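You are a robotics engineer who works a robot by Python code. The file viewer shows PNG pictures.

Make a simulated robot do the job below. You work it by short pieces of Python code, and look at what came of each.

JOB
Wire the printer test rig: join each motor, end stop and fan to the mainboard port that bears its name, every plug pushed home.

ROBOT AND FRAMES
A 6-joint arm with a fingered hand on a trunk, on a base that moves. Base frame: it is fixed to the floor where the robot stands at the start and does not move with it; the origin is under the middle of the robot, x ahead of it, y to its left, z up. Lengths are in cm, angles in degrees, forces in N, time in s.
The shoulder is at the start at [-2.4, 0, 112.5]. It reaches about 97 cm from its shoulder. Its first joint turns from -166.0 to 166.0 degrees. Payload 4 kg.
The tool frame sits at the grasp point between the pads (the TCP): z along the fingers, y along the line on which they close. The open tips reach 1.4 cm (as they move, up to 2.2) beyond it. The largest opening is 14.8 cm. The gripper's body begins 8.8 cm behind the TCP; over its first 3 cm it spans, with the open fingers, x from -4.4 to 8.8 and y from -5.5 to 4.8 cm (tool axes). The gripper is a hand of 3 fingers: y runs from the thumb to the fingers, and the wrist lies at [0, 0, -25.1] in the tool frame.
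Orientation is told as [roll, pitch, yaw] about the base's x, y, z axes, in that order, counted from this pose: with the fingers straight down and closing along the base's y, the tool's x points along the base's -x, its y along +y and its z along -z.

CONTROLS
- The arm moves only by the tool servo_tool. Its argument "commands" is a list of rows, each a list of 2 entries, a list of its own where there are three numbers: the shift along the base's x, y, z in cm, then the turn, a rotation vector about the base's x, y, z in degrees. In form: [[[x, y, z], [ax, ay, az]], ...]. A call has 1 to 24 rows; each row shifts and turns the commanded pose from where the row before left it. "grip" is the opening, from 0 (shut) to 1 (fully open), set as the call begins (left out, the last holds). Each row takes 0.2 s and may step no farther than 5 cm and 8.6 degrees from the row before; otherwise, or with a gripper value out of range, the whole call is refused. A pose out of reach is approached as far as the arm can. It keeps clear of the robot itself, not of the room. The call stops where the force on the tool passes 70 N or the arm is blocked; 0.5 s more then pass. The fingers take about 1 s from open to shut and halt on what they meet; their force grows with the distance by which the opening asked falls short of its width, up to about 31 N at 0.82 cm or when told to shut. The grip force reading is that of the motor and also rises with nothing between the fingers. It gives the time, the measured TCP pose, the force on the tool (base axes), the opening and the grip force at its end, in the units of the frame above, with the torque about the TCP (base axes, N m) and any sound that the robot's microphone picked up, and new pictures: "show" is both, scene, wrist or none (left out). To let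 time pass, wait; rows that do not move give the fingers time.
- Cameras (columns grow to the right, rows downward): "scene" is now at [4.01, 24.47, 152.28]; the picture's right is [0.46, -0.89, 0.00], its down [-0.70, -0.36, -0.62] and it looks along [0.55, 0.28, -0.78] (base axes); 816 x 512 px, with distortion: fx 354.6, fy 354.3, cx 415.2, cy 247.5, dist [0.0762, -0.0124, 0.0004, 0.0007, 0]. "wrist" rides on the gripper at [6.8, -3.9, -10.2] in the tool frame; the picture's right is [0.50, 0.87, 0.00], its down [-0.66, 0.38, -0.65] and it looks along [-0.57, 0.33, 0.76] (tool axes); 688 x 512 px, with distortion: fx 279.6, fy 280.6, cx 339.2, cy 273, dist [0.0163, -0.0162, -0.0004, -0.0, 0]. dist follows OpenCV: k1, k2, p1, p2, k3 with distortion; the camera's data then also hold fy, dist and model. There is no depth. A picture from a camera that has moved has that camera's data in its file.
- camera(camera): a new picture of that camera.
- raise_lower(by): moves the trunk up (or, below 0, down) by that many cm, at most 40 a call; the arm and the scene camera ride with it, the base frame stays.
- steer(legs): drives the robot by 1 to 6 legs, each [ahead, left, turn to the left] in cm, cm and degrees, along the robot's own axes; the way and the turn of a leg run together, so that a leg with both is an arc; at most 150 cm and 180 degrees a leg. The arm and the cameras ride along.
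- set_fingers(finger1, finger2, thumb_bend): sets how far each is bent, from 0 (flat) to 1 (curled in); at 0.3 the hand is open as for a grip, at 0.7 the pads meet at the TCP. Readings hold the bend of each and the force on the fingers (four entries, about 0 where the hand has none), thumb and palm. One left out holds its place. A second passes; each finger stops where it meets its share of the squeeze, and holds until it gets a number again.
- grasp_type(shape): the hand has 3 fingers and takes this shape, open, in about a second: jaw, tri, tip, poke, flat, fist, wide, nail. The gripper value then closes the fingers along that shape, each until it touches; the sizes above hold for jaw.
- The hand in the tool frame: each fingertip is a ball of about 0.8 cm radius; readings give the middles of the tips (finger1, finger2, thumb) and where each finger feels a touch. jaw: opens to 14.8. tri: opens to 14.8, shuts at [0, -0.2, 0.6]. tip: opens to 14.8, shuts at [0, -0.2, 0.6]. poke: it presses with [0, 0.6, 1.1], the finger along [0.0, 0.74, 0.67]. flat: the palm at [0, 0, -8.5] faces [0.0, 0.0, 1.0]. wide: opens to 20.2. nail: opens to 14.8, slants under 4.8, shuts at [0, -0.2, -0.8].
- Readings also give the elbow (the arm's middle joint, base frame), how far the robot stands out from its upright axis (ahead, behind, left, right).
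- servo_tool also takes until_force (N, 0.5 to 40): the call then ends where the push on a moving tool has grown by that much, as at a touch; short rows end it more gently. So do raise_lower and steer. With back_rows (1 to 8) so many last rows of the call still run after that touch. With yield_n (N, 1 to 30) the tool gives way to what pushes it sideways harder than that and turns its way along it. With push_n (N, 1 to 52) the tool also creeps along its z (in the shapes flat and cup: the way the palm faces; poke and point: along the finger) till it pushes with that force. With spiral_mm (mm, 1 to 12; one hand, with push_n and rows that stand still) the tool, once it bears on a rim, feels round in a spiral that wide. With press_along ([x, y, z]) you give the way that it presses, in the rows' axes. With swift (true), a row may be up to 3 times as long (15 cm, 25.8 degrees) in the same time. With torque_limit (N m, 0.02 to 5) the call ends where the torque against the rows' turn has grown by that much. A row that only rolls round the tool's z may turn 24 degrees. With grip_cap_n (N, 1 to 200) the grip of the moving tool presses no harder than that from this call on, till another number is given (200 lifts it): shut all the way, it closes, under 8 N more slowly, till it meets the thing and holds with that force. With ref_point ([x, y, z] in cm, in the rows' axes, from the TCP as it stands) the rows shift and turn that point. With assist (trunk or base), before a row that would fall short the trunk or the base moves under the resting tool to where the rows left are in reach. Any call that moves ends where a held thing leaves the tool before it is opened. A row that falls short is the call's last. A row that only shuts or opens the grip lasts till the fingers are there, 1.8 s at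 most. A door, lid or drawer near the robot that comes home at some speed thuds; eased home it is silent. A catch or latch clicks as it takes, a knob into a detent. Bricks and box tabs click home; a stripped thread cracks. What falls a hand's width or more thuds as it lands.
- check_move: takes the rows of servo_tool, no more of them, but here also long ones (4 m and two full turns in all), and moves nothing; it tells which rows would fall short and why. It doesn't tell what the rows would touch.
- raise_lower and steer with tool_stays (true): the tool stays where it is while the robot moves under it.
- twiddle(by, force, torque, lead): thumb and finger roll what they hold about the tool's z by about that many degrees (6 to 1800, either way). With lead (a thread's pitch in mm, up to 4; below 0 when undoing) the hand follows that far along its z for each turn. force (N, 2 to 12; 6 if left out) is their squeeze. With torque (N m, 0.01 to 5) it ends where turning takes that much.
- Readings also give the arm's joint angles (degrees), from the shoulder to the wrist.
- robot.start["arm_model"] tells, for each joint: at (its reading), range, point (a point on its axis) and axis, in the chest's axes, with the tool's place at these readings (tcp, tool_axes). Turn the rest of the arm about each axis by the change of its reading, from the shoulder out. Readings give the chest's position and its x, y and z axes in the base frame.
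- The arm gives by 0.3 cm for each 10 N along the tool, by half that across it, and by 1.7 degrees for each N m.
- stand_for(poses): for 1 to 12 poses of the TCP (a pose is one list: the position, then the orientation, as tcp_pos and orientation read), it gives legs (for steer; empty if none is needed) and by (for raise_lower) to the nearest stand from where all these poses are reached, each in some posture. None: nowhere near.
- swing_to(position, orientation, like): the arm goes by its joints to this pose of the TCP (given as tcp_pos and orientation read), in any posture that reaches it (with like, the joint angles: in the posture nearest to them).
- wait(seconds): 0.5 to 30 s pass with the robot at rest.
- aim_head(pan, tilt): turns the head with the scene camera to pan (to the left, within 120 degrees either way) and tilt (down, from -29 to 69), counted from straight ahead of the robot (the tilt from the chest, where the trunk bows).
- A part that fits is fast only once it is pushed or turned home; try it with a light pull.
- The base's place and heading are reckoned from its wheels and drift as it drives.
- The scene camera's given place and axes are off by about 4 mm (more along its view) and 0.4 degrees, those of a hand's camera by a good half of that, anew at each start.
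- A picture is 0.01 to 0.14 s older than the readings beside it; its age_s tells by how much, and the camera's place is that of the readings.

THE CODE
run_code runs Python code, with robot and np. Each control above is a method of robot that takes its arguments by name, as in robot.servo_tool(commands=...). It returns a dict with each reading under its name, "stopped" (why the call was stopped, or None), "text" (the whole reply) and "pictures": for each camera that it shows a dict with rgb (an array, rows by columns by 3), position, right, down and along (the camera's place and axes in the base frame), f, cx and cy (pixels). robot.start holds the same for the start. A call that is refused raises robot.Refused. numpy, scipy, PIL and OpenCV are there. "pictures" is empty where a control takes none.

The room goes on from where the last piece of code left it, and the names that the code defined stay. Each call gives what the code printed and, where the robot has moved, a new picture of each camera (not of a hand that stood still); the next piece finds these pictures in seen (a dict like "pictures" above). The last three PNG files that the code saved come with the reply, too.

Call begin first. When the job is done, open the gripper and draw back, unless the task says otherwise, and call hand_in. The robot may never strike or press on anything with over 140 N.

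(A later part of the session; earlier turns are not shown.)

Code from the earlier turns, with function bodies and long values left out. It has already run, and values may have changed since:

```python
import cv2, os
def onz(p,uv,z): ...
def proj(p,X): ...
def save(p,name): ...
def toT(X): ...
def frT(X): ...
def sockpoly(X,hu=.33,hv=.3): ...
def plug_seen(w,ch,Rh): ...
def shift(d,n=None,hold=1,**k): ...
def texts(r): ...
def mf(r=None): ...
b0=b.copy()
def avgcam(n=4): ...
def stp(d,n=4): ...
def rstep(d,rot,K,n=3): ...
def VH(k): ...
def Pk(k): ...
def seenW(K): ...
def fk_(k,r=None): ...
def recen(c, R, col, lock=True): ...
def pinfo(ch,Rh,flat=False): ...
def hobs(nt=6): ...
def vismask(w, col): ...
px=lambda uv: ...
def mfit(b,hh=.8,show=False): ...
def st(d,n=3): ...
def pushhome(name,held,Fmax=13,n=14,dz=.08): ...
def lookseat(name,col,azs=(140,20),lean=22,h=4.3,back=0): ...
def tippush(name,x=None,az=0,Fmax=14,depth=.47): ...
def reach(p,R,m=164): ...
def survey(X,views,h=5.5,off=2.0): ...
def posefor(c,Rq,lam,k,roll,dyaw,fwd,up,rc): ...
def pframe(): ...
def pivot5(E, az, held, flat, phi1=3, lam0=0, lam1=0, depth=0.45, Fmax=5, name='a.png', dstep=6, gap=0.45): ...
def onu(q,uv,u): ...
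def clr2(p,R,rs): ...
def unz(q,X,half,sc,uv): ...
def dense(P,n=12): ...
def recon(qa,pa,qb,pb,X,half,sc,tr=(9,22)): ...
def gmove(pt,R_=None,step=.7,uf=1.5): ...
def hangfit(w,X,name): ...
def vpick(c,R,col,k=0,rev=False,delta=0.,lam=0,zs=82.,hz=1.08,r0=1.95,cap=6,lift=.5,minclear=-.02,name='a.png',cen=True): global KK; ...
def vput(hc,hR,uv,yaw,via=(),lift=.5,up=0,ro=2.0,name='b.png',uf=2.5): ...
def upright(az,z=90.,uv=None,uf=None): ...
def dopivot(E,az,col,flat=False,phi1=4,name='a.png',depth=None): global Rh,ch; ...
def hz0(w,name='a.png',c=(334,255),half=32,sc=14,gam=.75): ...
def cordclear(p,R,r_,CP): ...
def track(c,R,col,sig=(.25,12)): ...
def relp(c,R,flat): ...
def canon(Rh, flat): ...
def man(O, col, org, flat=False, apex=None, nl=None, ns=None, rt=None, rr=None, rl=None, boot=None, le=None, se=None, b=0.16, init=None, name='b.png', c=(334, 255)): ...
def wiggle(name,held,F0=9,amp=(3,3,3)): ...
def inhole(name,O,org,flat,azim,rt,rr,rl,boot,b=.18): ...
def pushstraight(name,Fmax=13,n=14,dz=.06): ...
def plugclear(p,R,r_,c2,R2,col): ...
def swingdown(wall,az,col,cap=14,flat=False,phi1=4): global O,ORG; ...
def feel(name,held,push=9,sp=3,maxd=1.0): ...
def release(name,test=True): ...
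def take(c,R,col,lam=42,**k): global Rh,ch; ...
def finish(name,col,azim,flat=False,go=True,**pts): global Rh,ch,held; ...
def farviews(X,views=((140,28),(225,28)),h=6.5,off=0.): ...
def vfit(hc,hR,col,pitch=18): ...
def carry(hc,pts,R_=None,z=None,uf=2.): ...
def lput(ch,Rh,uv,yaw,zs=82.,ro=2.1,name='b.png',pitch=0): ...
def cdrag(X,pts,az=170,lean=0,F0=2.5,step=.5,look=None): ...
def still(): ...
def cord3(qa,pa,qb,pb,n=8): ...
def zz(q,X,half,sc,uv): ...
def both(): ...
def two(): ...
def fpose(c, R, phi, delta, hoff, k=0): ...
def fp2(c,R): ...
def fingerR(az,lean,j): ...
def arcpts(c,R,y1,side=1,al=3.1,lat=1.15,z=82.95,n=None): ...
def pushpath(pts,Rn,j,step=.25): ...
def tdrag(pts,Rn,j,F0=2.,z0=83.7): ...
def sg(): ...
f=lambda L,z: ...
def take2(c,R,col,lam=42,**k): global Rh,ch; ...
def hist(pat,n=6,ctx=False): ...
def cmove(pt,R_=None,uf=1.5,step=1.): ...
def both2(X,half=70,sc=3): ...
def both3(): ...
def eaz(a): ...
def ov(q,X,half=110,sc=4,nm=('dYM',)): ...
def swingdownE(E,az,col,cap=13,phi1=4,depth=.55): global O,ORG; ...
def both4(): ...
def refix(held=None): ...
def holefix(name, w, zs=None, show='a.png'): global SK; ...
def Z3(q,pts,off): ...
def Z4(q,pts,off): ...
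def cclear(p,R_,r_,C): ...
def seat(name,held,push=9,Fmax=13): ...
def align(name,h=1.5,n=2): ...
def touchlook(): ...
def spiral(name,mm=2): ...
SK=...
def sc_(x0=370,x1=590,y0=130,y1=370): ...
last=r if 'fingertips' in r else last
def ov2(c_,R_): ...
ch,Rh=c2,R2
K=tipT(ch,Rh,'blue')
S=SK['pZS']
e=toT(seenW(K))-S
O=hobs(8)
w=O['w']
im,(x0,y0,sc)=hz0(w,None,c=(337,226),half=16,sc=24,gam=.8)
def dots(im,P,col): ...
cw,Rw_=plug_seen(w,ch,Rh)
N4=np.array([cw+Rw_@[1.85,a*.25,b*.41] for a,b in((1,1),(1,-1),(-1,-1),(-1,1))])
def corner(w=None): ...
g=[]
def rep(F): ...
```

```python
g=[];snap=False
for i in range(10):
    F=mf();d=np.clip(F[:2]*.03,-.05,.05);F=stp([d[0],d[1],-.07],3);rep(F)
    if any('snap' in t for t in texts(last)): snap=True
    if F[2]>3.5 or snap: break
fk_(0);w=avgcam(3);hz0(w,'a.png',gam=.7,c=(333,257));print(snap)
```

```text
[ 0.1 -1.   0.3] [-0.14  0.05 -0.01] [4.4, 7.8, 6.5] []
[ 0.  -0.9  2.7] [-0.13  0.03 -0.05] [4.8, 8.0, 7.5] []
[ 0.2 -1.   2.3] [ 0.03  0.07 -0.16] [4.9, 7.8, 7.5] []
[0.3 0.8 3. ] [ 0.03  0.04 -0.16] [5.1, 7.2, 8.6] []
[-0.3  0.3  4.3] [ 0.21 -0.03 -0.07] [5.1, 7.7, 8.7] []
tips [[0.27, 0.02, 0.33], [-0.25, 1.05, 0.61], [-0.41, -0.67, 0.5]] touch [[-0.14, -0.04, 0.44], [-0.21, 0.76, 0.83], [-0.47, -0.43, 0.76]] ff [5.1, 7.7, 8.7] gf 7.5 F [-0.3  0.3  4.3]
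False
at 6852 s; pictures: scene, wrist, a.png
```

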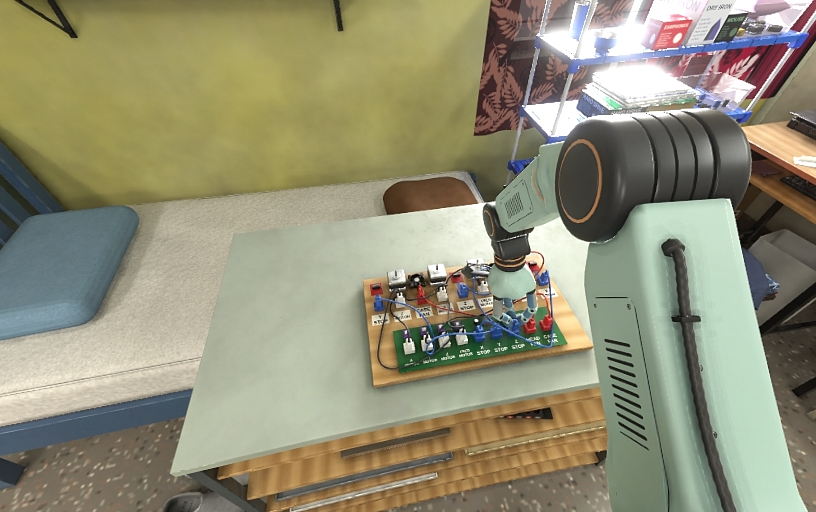

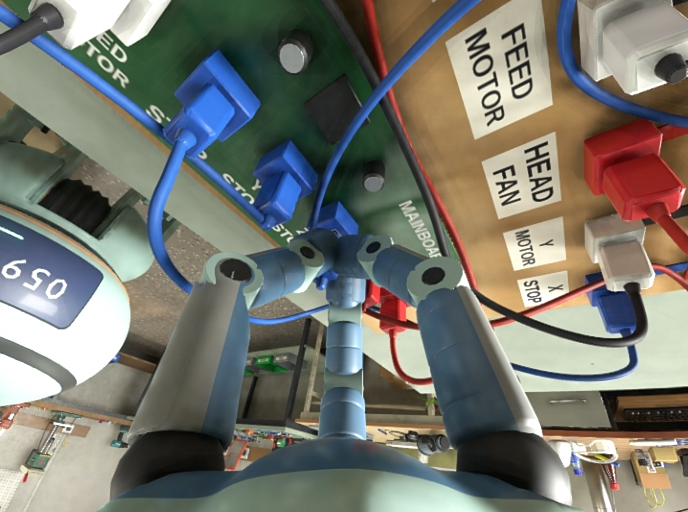

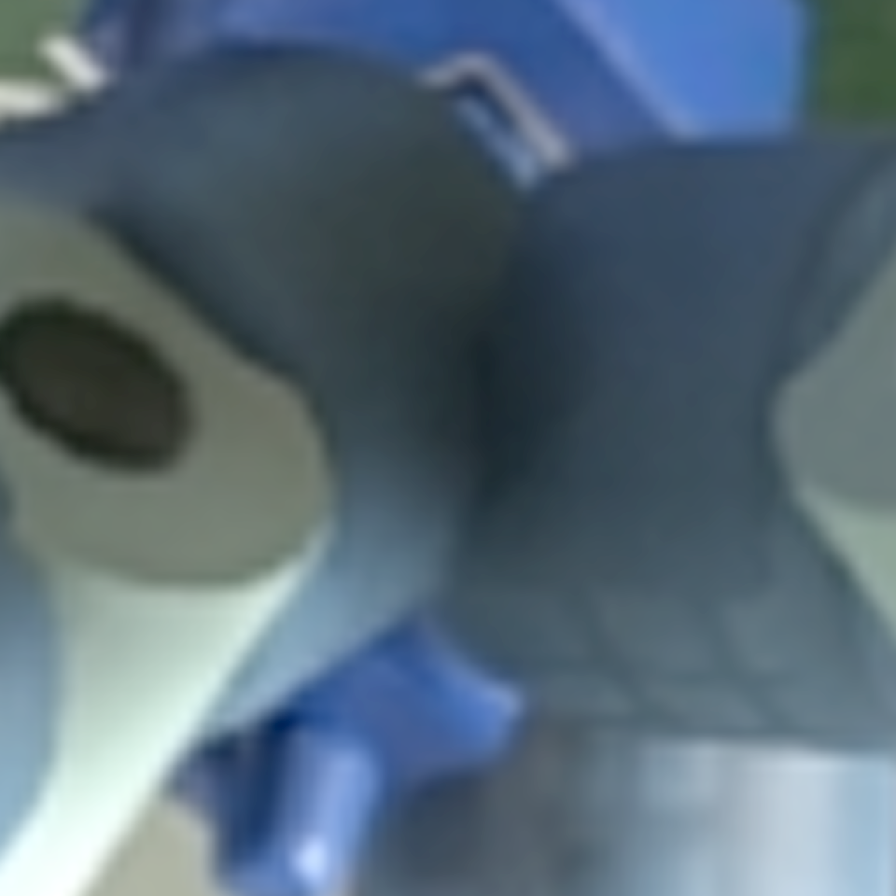

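```python
def wig(rot,F0=4.5):
    global snap
    F=mf();d=np.clip(np.r_[F[:2]*.015,(F[2]-F0)/30],-.08,.08);F=rstep(d,rot,K,3);print(rot,round(d[2],2),end=' ');rep(F)
    if any('snap' in t for t in texts(last)): snap=True
for a in (3,-3,-3,3):
    if not snap: wig([0,0,a])
fk_(0);w=avgcam(3);hz0(w,'a.png',gam=.7,c=(333,257));print(snap)
```

```text
[0, 0, 3] -0.01 [1.3 0.4 5.3] [ 0.15 -0.01 -0.18] [5.9, 8.4, 8.5] []
[0, 0, -3] 0.03 [ 0.9 -0.9  3.2] [ 0.12  0.04 -0.14] [5.6, 8.3, 7.3] []
[0, 0, -3] -0.04 [ 0.6 -0.8  4.8] [ 0.1   0.07 -0.24] [5.5, 8.3, 7.7] []
[0, 0, 3] 0.01 [ 0.7 -0.1  3.2] [ 0.11  0.13 -0.16] [5.7, 8.0, 8.1] []
tips [[0.27, 0.02, 0.33], [-0.25, 1.05, 0.61], [-0.45, -0.72, 0.43]] touch [[-0.15, 0.03, 0.5], [-0.28, 0.74, 0.76], [-0.43, -0.51, 0.83]] ff [5.7, 8.0, 8.1] gf 7.7 F [ 0.7 -0.1  3.2]
False
at 6855 s; pictures: scene, wrist, a.png
```

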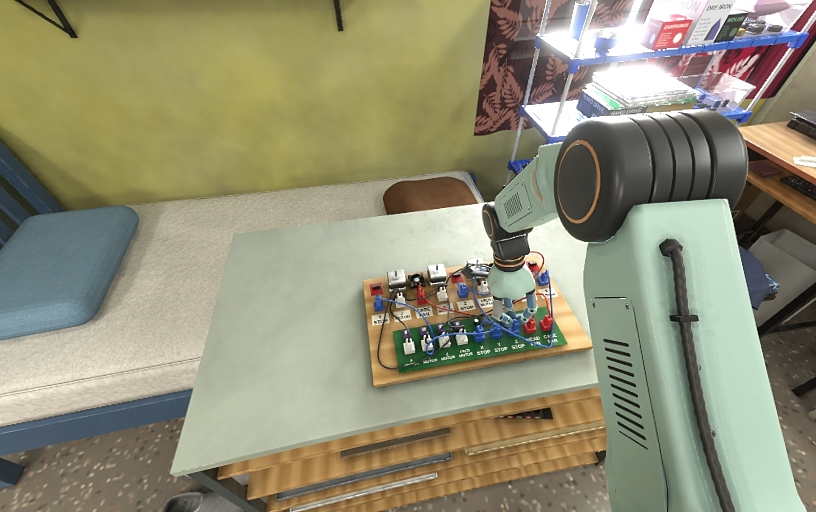

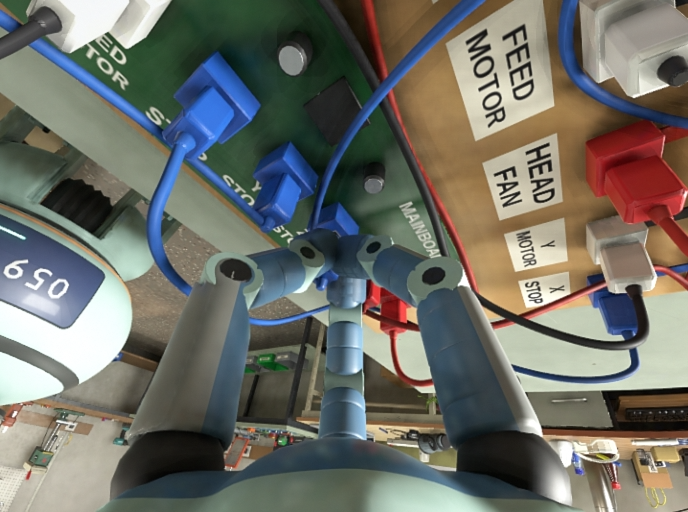

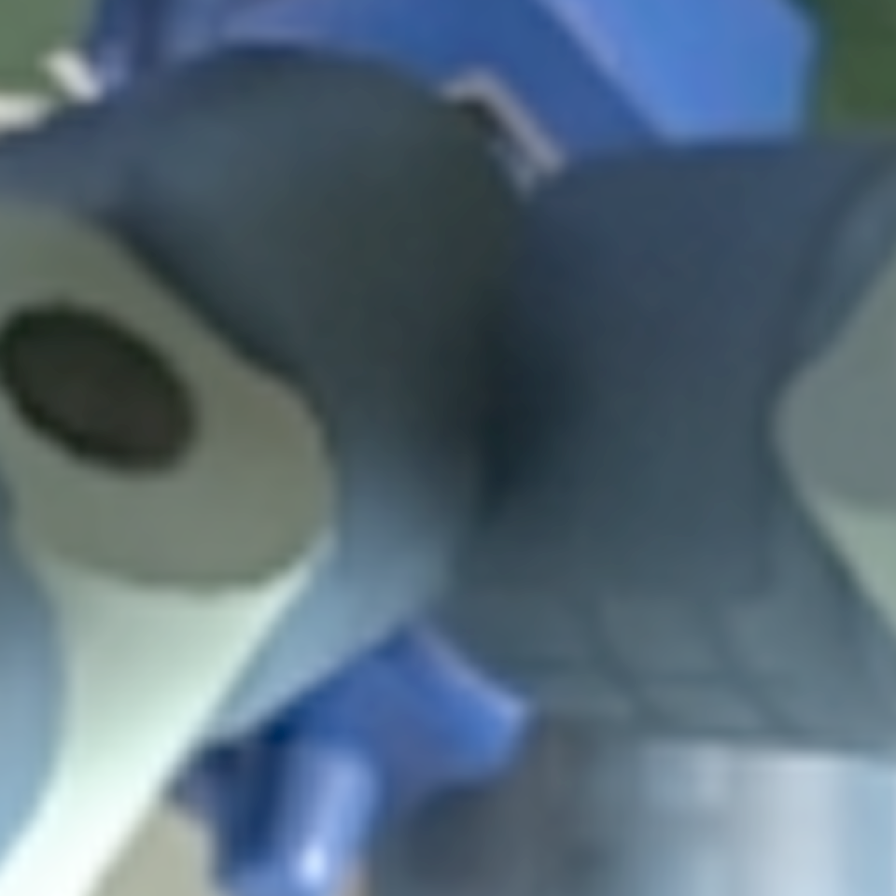

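```python
g=[]
for i in range(6):
    F=mf();d=np.clip(F[:2]*.02,-.04,.04);F=stp([d[0],d[1],.1],3);rep(F)
    if i in (1,3,5): g.append(corner())
    if F[2]<-1.5: break
save(np.hstack(g),'b.png')
O=hobs(8);_,ORG=hz0(O['w'],'a.png',gam=.7,c=(333,257));print((O['TT']@VH(0)).round(2).tolist(),(O['TP']@VH(0)).round(2).tolist(),O['FF'])
```

```text
[0.1 0.1 1.1] [ 0.1   0.13 -0.14] [5.5, 7.8, 7.8] []
[-0.6  0.2 -1.4] [ 0.02  0.11 -0.11] [5.0, 7.6, 7.6] []
[-0.2 -0.1 -0.3] [ 0.12  0.1  -0.02] [5.0, 7.6, 7.6] []
[ 0.2  0.4 -0.1] [ 0.12  0.09 -0.02] [5.1, 7.6, 7.7] []
[-0.2  0.7  0. ] [0.23 0.11 0.04] [5.0, 7.4, 8.0] []
[-0.1  0.3 -0.2] [0.21 0.05 0.23] [5.0, 7.6, 7.7] []
[[-0.17, 0.09, 0.51], [-0.27, 0.73, 0.79], [-0.39, -0.48, 0.71]] [[0.27, 0.02, 0.33], [-0.25, 1.05, 0.61], [-0.45, -0.72, 0.43]] [5.   7.59 7.61]
at 6863 s; pictures: scene, wrist, b.png, a.png
```

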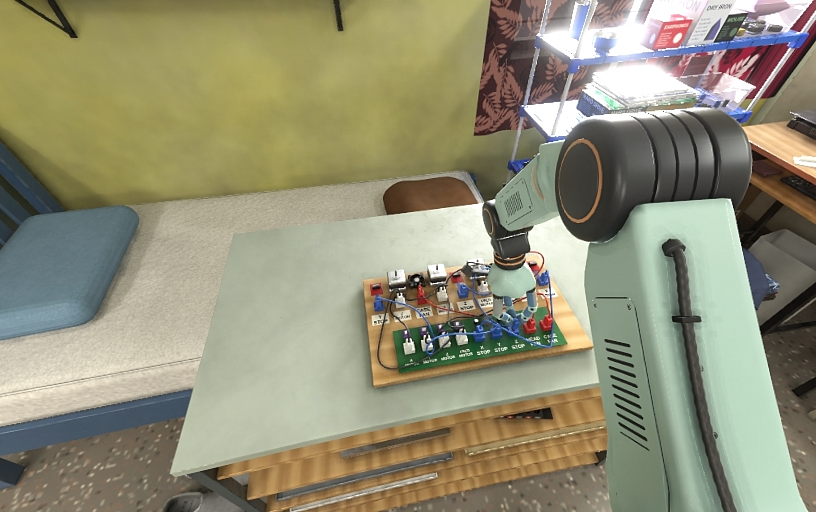

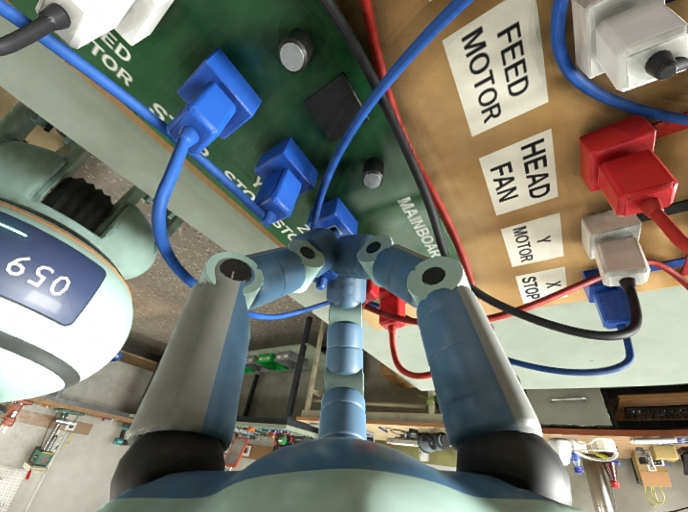

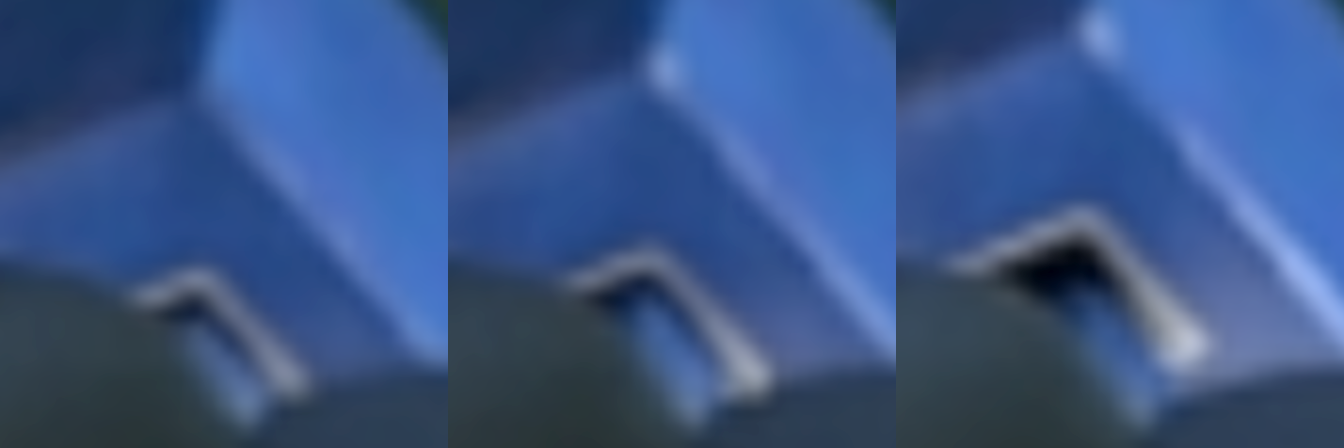

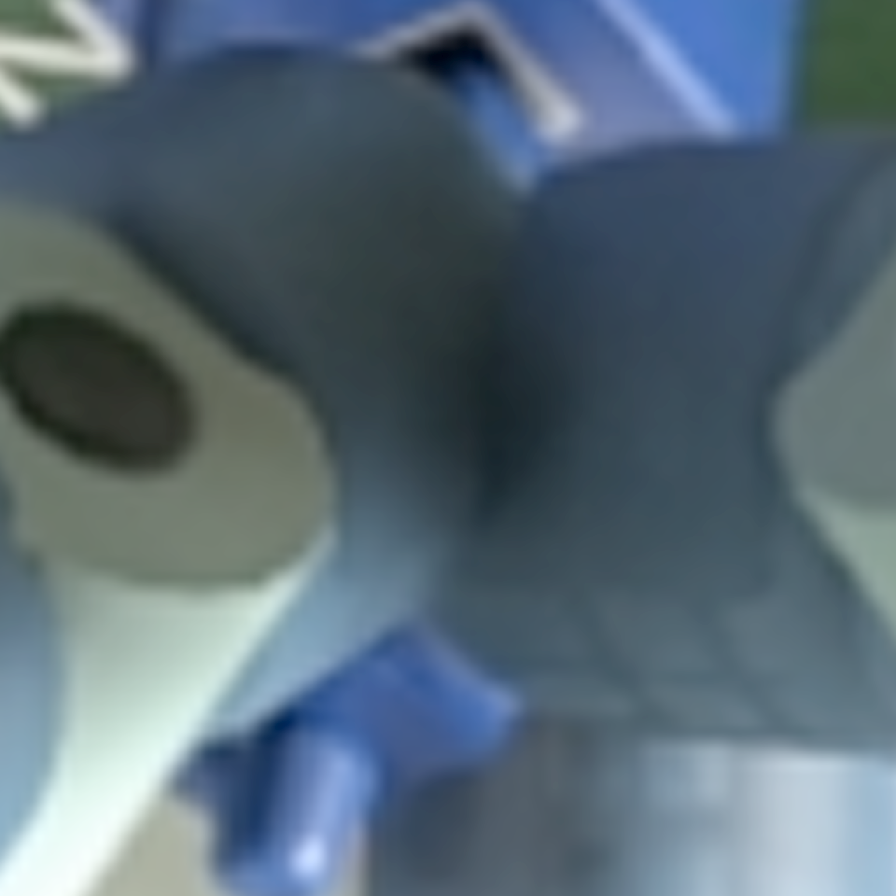

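```python
snap=False
rep(stp([-.05,0,-.15],3));rep(stp([0,0,-.1],3));g=[corner()]
def pushon(Fm,n=12,ku=.3):
    global snap
    for i in range(n):
        F=mf();d=np.clip((F[:2]-[ku*max(F[2],0),0])*.025,-.06,.06);F=stp([d[0],d[1],-.06],3);print(d.round(2),end=' ');rep(F)
        if any('snap' in t for t in texts(last)): snap=True
        if F[2]>Fm or snap: break
pushon(5.);g.append(corner())
fk_(0);w=avgcam(3);hz0(w,'a.png',gam=.7,c=(333,257));save(np.hstack(g),'b.png');print(snap)
```

```text
[ 0.1 -0.9  0.2] [0.27 0.16 0.1 ] [4.9, 7.9, 7.1] []
[ 0.1 -0.3  1.4] [ 0.11  0.03 -0.  ] [5.1, 7.8, 7.4] []
[-0.01 -0.01] [ 1.  -0.7  1.5] [ 0.06  0.07 -0.03] [5.3, 8.0, 7.3] []
[ 0.01 -0.02] [0.5 1.3 2.2] [ 0.05  0.02 -0.12] [5.3, 7.2, 8.5] []
[-0.    0.03] [1.3 0.3 2.4] [ 0.09 -0.03 -0.17] [5.9, 7.7, 8.0] []
[0.02 0.01] [0.8 0.1 2.9] [ 0.1  -0.03 -0.18] [5.7, 7.8, 8.0] []
[-0.  0.] [1.1 0.3 4.6] [ 0.1   0.02 -0.2 ] [5.9, 8.0, 8.3] []
[-0.01  0.01] [0.3 0.4 4.2] [ 0.1   0.06 -0.24] [5.6, 8.0, 8.5] []
[-0.02  0.01] [ 0.7 -0.3  5.6] [ 0.09  0.06 -0.26] [5.7, 8.1, 8.5] []
tips [[0.27, 0.02, 0.33], [-0.25, 1.05, 0.61], [-0.45, -0.72, 0.43]] touch [[-0.19, 0.11, 0.56], [-0.3, 0.72, 0.87], [-0.49, -0.45, 0.63]] ff [5.7, 8.1, 8.5] gf 7.7 F [ 0.7 -0.3  5.6]
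False
at 6871 s; pictures: scene, wrist, a.png, b.png
```

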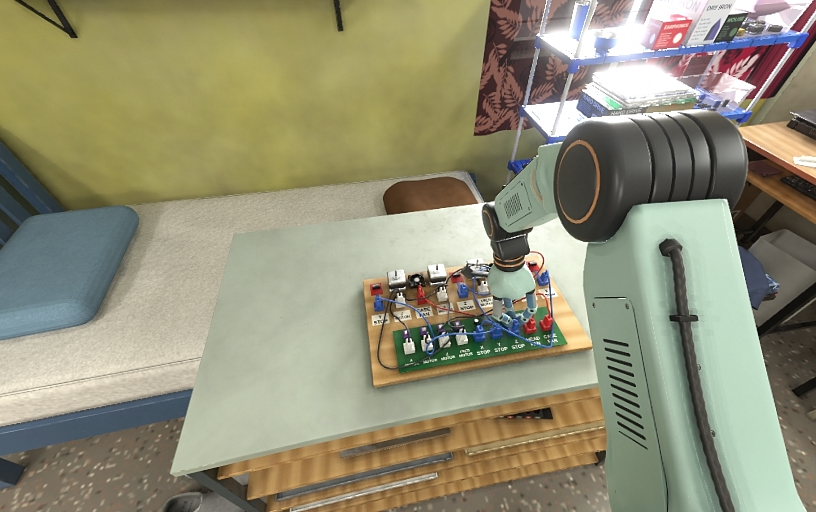

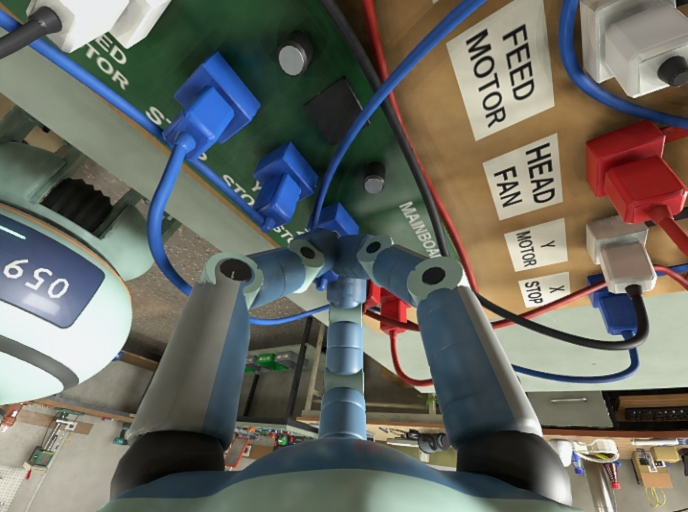

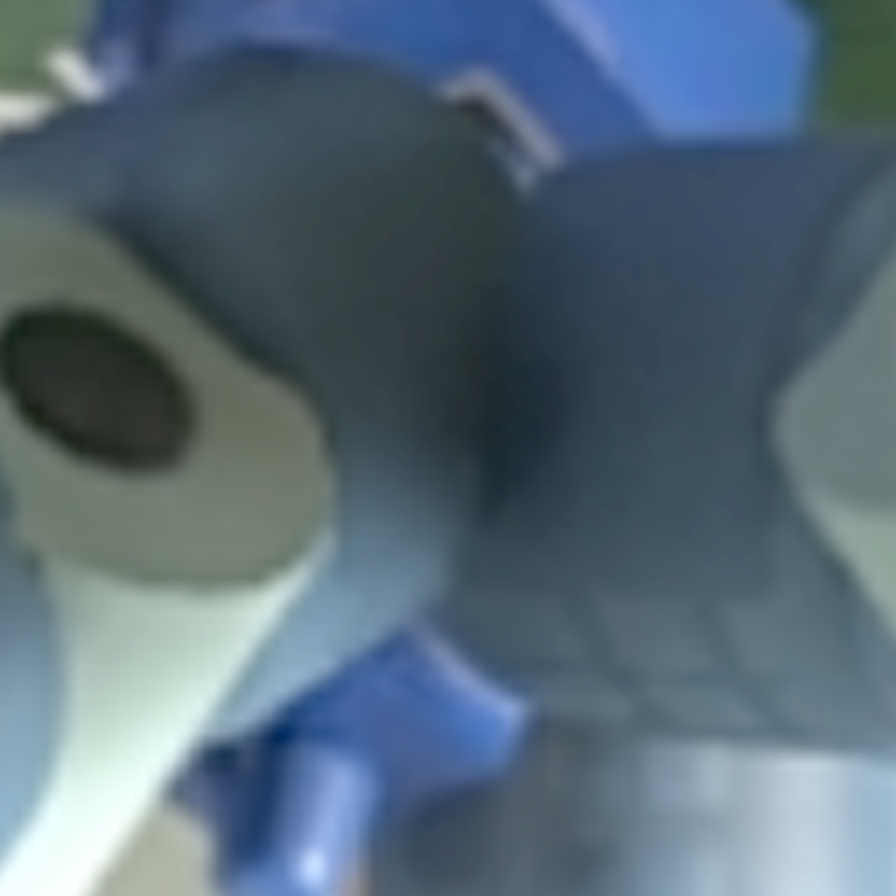

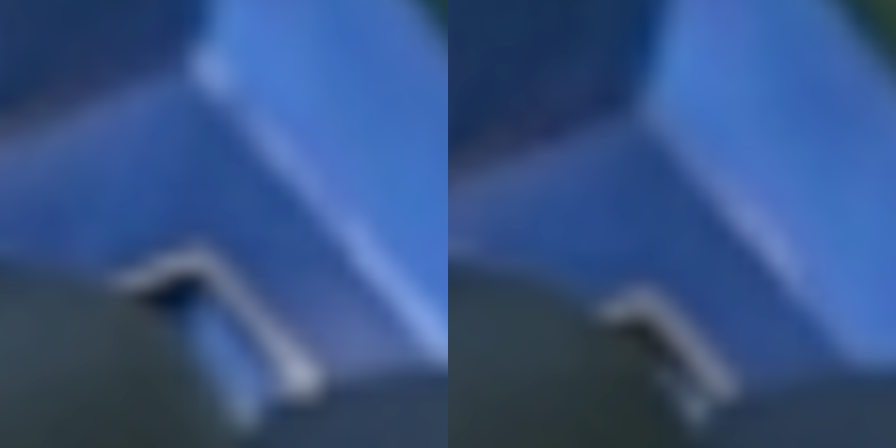

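```python
def att(w,c_,R_):
    cw,Rw_=plug_seen(w,c_,R_);print('   nose',(toT(cw+Rw_[:,0]*1.85)-S).round(2),'rear leans (u,v)',np.degrees(toT(-Rw_[:,0])[:2]).round(1),'twist',np.degrees(np.arctan2(toT(Rw_[:,2])[1],toT(Rw_[:,2])[0])).round(1))
att(O['w'],ch,Rh)
for kw in (dict(),dict(rt=(385,668)),dict(rt=(385,668),rr=(490,738)),dict(le=(445,770))):
    c3,R3=man(O,'blue',ORG,False,c=(333,257),name=None,apex=(476,70),ns=(548,160),boot=(322,758),se=(200,800),init=(ch,Rh),**kw);att(O['w'],c3,R3)
print(b0)
hz0(O['w'],'a.png',gam=.7,c=(328,277),half=18,sc=24);hz0(w,'b.png',gam=.7,c=(328,277),half=18,sc=24);
s=robot.camera(camera='scene')['pictures']['scene'];save(cv2.resize(s['rgb'][295:350,475:555],None,fx=12,fy=12,interpolation=cv2.INTER_CUBIC),'c.png')
```

```text
nose [0.22 0.06 0.23] rear leans (u,v) [0.1 0.1] twist 2.9
1.6 {'c': [-0.82, 0.16, 1.02], 'phi': 12.8, 'yaw': -8.5, 'roll': -4.5} tip [-0.42 -0.11  2.8 ] T [[-0.34, 0.06, 0.76], [-0.19, -0.6, 0.54], [-0.11, 0.62, 0.55]] sd [0.04 0.04 0.05 2.18 1.28 4.37] [-0.6, 0.4, -0.2, -0.9, 0.7, -0.6, -0.1, 0.6, -0.8, 0.0, 0.1, -0.2, 0.1, -0.1, 0.0]
   nose [0.22 0.05 0.32] rear leans (u,v) [ 1.2 -0.2] twist 2.4
3.5 {'c': [-0.83, 0.16, 0.99], 'phi': 13.9, 'yaw': -10.2, 'roll': -3.3} tip [-0.39 -0.17  2.76] T [[-0.29, 0.07, 0.76], [-0.16, -0.59, 0.55], [-0.05, 0.63, 0.53]] sd [0.03 0.03 0.04 1.33 1.02 3.11] [-0.6, -0.0, 0.3, -1.3, -0.3, 0.1, 1.0, -1.6, -0.3, 0.8, -0.8, 0.0, 0.1, -0.3, 0.2, 0.1, 0.1]
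   nose [0.26 0.11 0.35] rear leans (u,v) [ 0.1 -1.9] twist 1.3
14.9 {'c': [-0.87, 0.14, 1.06], 'phi': 14.3, 'yaw': -9.2, 'roll': -2.5} tip [-0.42 -0.15  2.83] T [[-0.35, 0.07, 0.82], [-0.21, -0.59, 0.62], [-0.12, 0.63, 0.58]] sd [0.03 0.03 0.04 1.25 0.91 2.64] [-0.8, -0.5, -0.9, -2.6, 2.7, 2.8, -1.5, -1.1, 0.9, -1.2, -0.2, 0.7, 0.1, -0.1, -0.0, -0.1, 0.1, 0.1, 0.2]
   nose [0.22 0.09 0.29] rear leans (u,v) [-0.3 -0.9] twist 0.6
3.1 {'c': [-0.84, 0.17, 1.08], 'phi': 12.7, 'yaw': -7.2, 'roll': -5.9} tip [-0.44 -0.07  2.87] T [[-0.39, 0.04, 0.79], [-0.22, -0.61, 0.56], [-0.18, 0.62, 0.59]] sd [0.04 0.04 0.05 1.94 1.17 4.24] [-0.7, 0.5, -0.7, -1.8, 0.6, 1.0, 0.0, 0.1, 0.4, -0.3, -0.0, 0.1, -0.1, -0.0, -0.1, -0.1]
   nose [ 0.18 -0.    0.27] rear leans (u,v) [1.4 1.1] twist 3.8
[53.   20.99 85.69  0.    3.9   5.2  12.5   0.   85.11]
at 6871 s; pictures: a.png, b.png, c.png
```

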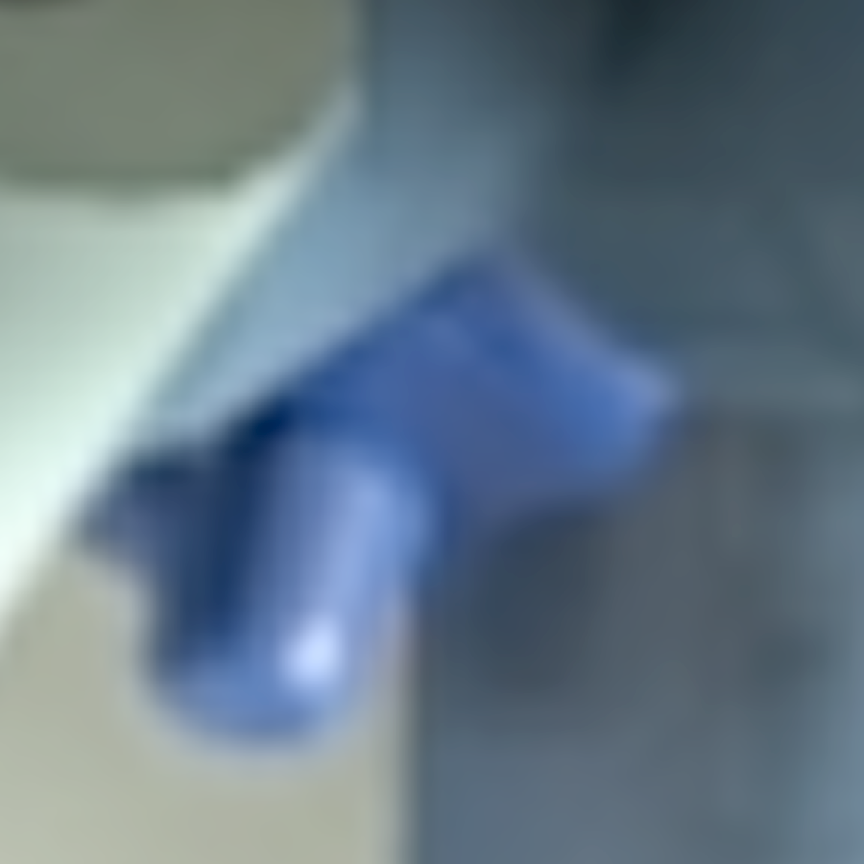

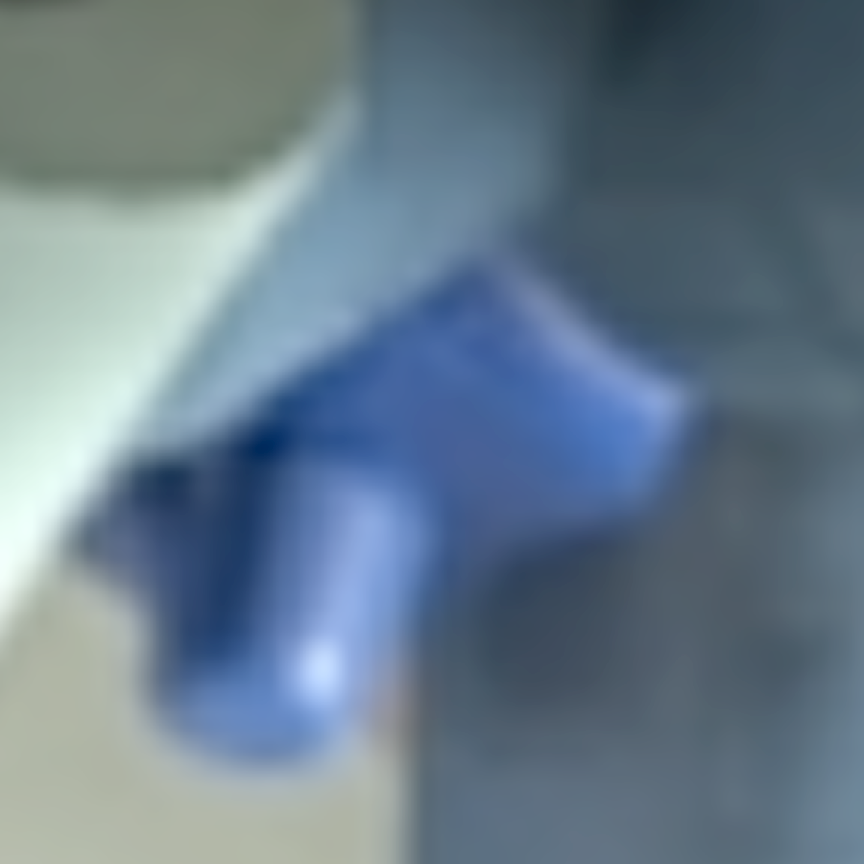

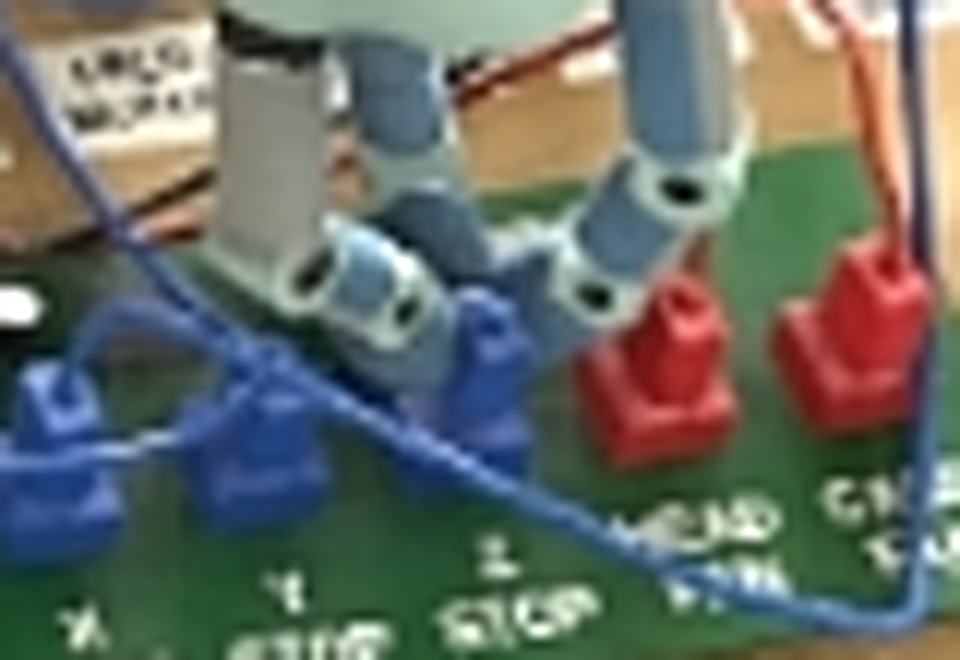

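```python
s=robot.camera(camera='scene')['pictures']['scene'];w=avgcam(3)
im=cv2.resize(w['rgb'][110:300,270:400],None,fx=5,fy=5,interpolation=cv2.INTER_CUBIC)
P=[(470,400),(420,405),(370,385),(320,355),(200,290),(130,230)]
off=None
for i,(x,y) in enumerate(P):
    uv=(475+(x+.5)/12-.5,295+(y+.5)/12-.5);o=[]
    for z in (85,86,87,88,89):
        X=onz(s,uv,z);q=(proj(w,X)[0]-[270,110]+.5)*5-.5;o.append((toT(X)-S)[:2].round(1).tolist())
        cv2.circle(im,tuple(int(t) for t in q),3,(255,255,0),-1);cv2.putText(im,'%d:%d'%(i,z),(int(q[0])+4,int(q[1])),0,.4,(255,0,255),1)
    print(i,o)
save(im,'a.png')
im=cv2.resize(s['rgb'][295:350,475:555],None,fx=12,fy=12,interpolation=cv2.INTER_CUBIC)
for nm in ('pXS','pYS','pZS','pHF'):
    for q in proj(s,sockpoly(frT(SK[nm]),.965,.965)): cv2.circle(im,tuple(((q-[475,295]+.5)*12-.5).astype(int).tolist()),3,(255,255,0),-1)
save(im,'b.png')
```

```text
0 [[0.8, -0.6], [0.3, -0.2], [-0.3, 0.2], [-0.9, 0.7], [-1.4, 1.1]]
1 [[0.9, 0.3], [0.3, 0.7], [-0.2, 1.2], [-0.8, 1.6], [-1.4, 2.0]]
2 [[1.4, 1.1], [0.9, 1.5], [0.3, 1.9], [-0.3, 2.3], [-0.9, 2.7]]
3 [[2.2, 1.8], [1.6, 2.2], [1.0, 2.6], [0.4, 2.9], [-0.1, 3.3]]
4 [[3.9, 3.5], [3.3, 3.9], [2.7, 4.2], [2.1, 4.6], [1.5, 5.0]]
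5 [[5.5, 4.4], [4.8, 4.7], [4.2, 5.1], [3.6, 5.4], [2.9, 5.8]]
at 6871 s; pictures: a.png, b.png
```

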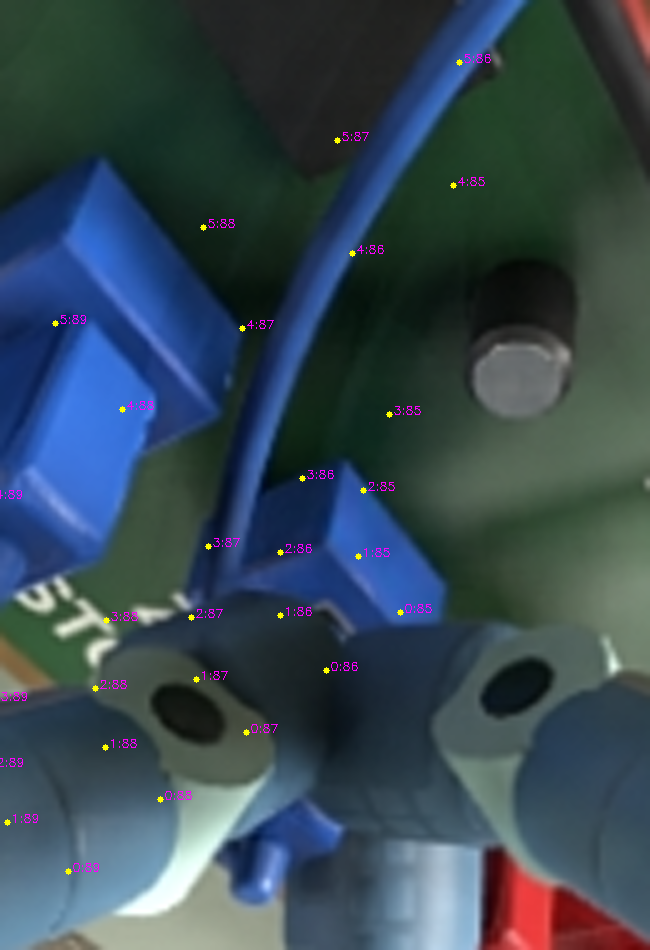

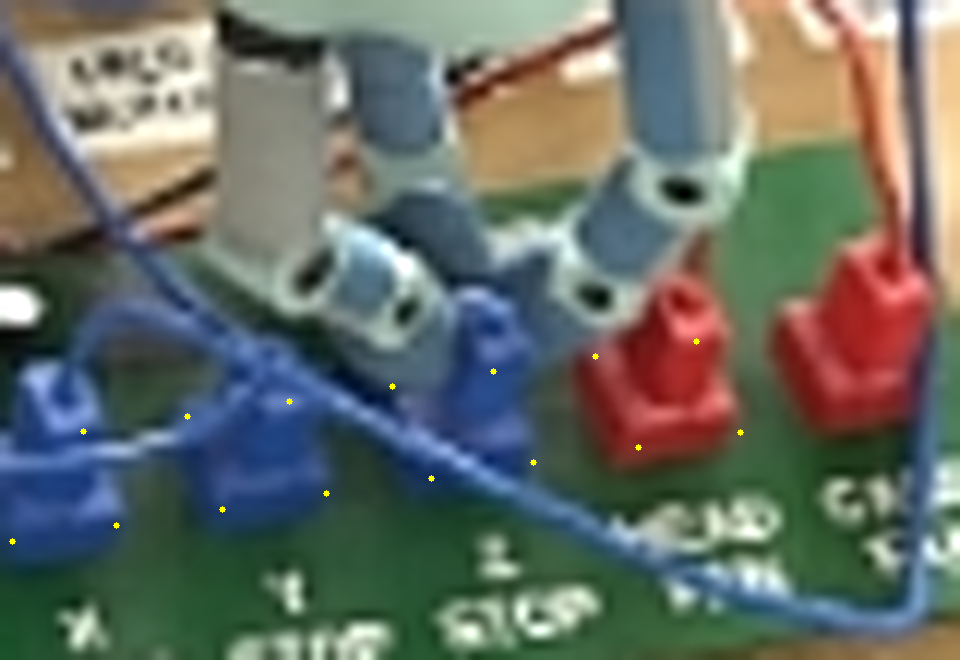

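```python
pushon(7.8,n=6)
fk_(0);w=avgcam(3);hz0(w,'a.png',gam=.7,c=(333,257));print(snap)
```

```text
[-0.02 -0.01] [ 1.2 -0.3  6.2] [ 0.1   0.1  -0.32] [6.0, 8.3, 8.7] []
[-0.02 -0.01] [ 0.9 -0.   7.2] [ 0.11  0.12 -0.38] [6.2, 8.5, 8.9] []
[-0.03 -0.  ] [ 1.9 -0.3  7.9] [ 0.12  0.13 -0.37] [6.3, 8.8, 8.7] []
tips [[0.27, 0.02, 0.33], [-0.25, 1.05, 0.61], [-0.34, -0.57, 0.55]] touch [[-0.21, 0.06, 0.49], [-0.28, 0.73, 0.92], [-0.51, -0.41, 0.78]] ff [6.3, 8.8, 8.7] gf 8.0 F [ 1.9 -0.3  7.9]
False
at 6874 s; pictures: scene, wrist, a.png
```

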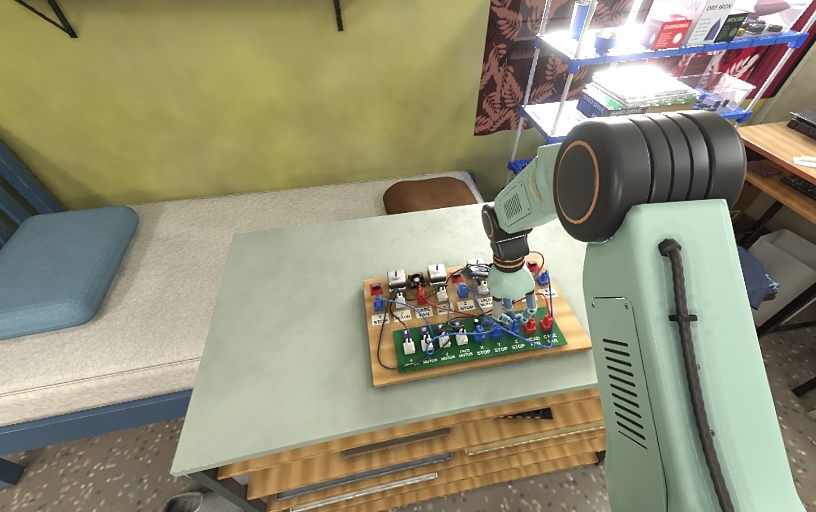

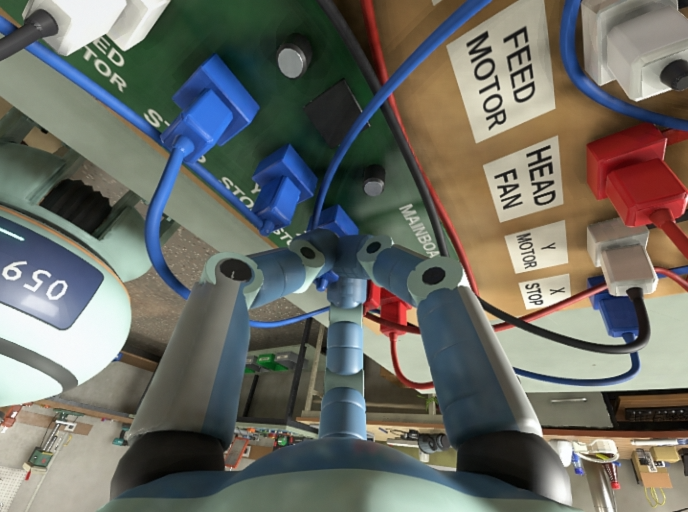

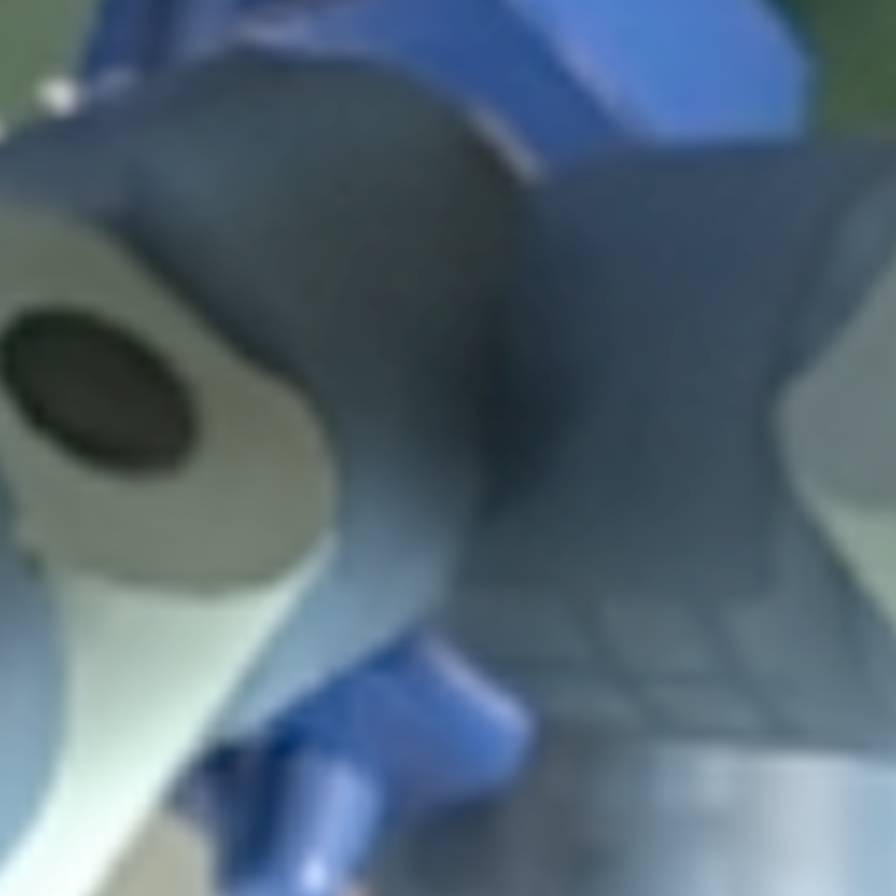

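```python
for i in range(8):
    F=stp([0.02,0,.09],3);rep(F)
    if F[2]<.8: break
g=[corner()]
for i in range(6):
    F=stp([.05,0,0],4);rep(F)
    if F[0]<-.9: break
g.append(corner())
for i in range(8):
    F=mf();d=np.clip((F[:2]-[-1.,0])*.025,-.05,.05);F=stp([d[0],d[1],-.06],4);print(d.round(2),end=' ');rep(F)
    if any('snap' in t for t in texts(last)): snap=True
    if F[2]>3.5 or snap: break
g.append(corner());save(np.hstack(g),'b.png')
fk_(0);w=avgcam(3);hz0(w,'a.png',gam=.7,c=(333,257));print(snap)
```

```text
[ 2.2 -0.9  5.7] [ 0.1   0.13 -0.35] [6.3, 8.6, 8.4] []
[1.7 1.2 3.5] [ 0.1   0.09 -0.34] [5.7, 7.6, 9.1] []
[0.6 0.2 1. ] [ 0.08  0.07 -0.34] [5.3, 7.8, 8.1] []
[0.3 0.5 1. ] [ 0.08  0.07 -0.34] [5.3, 7.7, 8.0] []
[-0.5  0.4 -1.8] [ 0.09 -0.01 -0.35] [4.7, 7.3, 7.5] []
[-1.8  0.8 -3. ] [ 0.14 -0.02 -0.34] [4.2, 7.1, 7.6] []
[-0.02  0.02] [-0.5  0.4 -0.9] [ 0.14 -0.01 -0.35] [4.3, 7.5, 7.9] []
[0.01 0.01] [-0.1 -1.8  1.9] [ 0.09  0.14 -0.32] [4.7, 8.6, 7.0] []
[ 0.02 -0.05] [-1.2 -0.6  0.4] [ 0.18  0.11 -0.34] [4.4, 7.7, 7.8] []
[-0.01 -0.02] [-0.3  1.5  2.6] [ 0.17  0.07 -0.36] [4.6, 7.4, 9.3] []
[0.02 0.04] [-0.2  0.6  3.1] [ 0.32  0.03 -0.45] [5.1, 7.7, 8.5] []
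[0.02 0.01] [-0.3  0.1  2.7] [ 0.32  0.03 -0.45] [5.0, 7.8, 8.4] []
[0.02 0.  ] [-0.2  0.2  4.6] [ 0.34  0.04 -0.48] [5.2, 7.9, 8.5] []
tips [[0.26, 0.05, 0.3], [-0.25, 1.05, 0.61], [-0.37, -0.7, 0.53]] touch [[-0.13, 0.1, 0.49], [-0.27, 0.78, 0.86], [-0.44, -0.46, 0.75]] ff [5.2, 7.9, 8.5] gf 7.9 F [-0.2  0.2  4.6]
False
at 6887 s; pictures: scene, wrist, b.png, a.png
```

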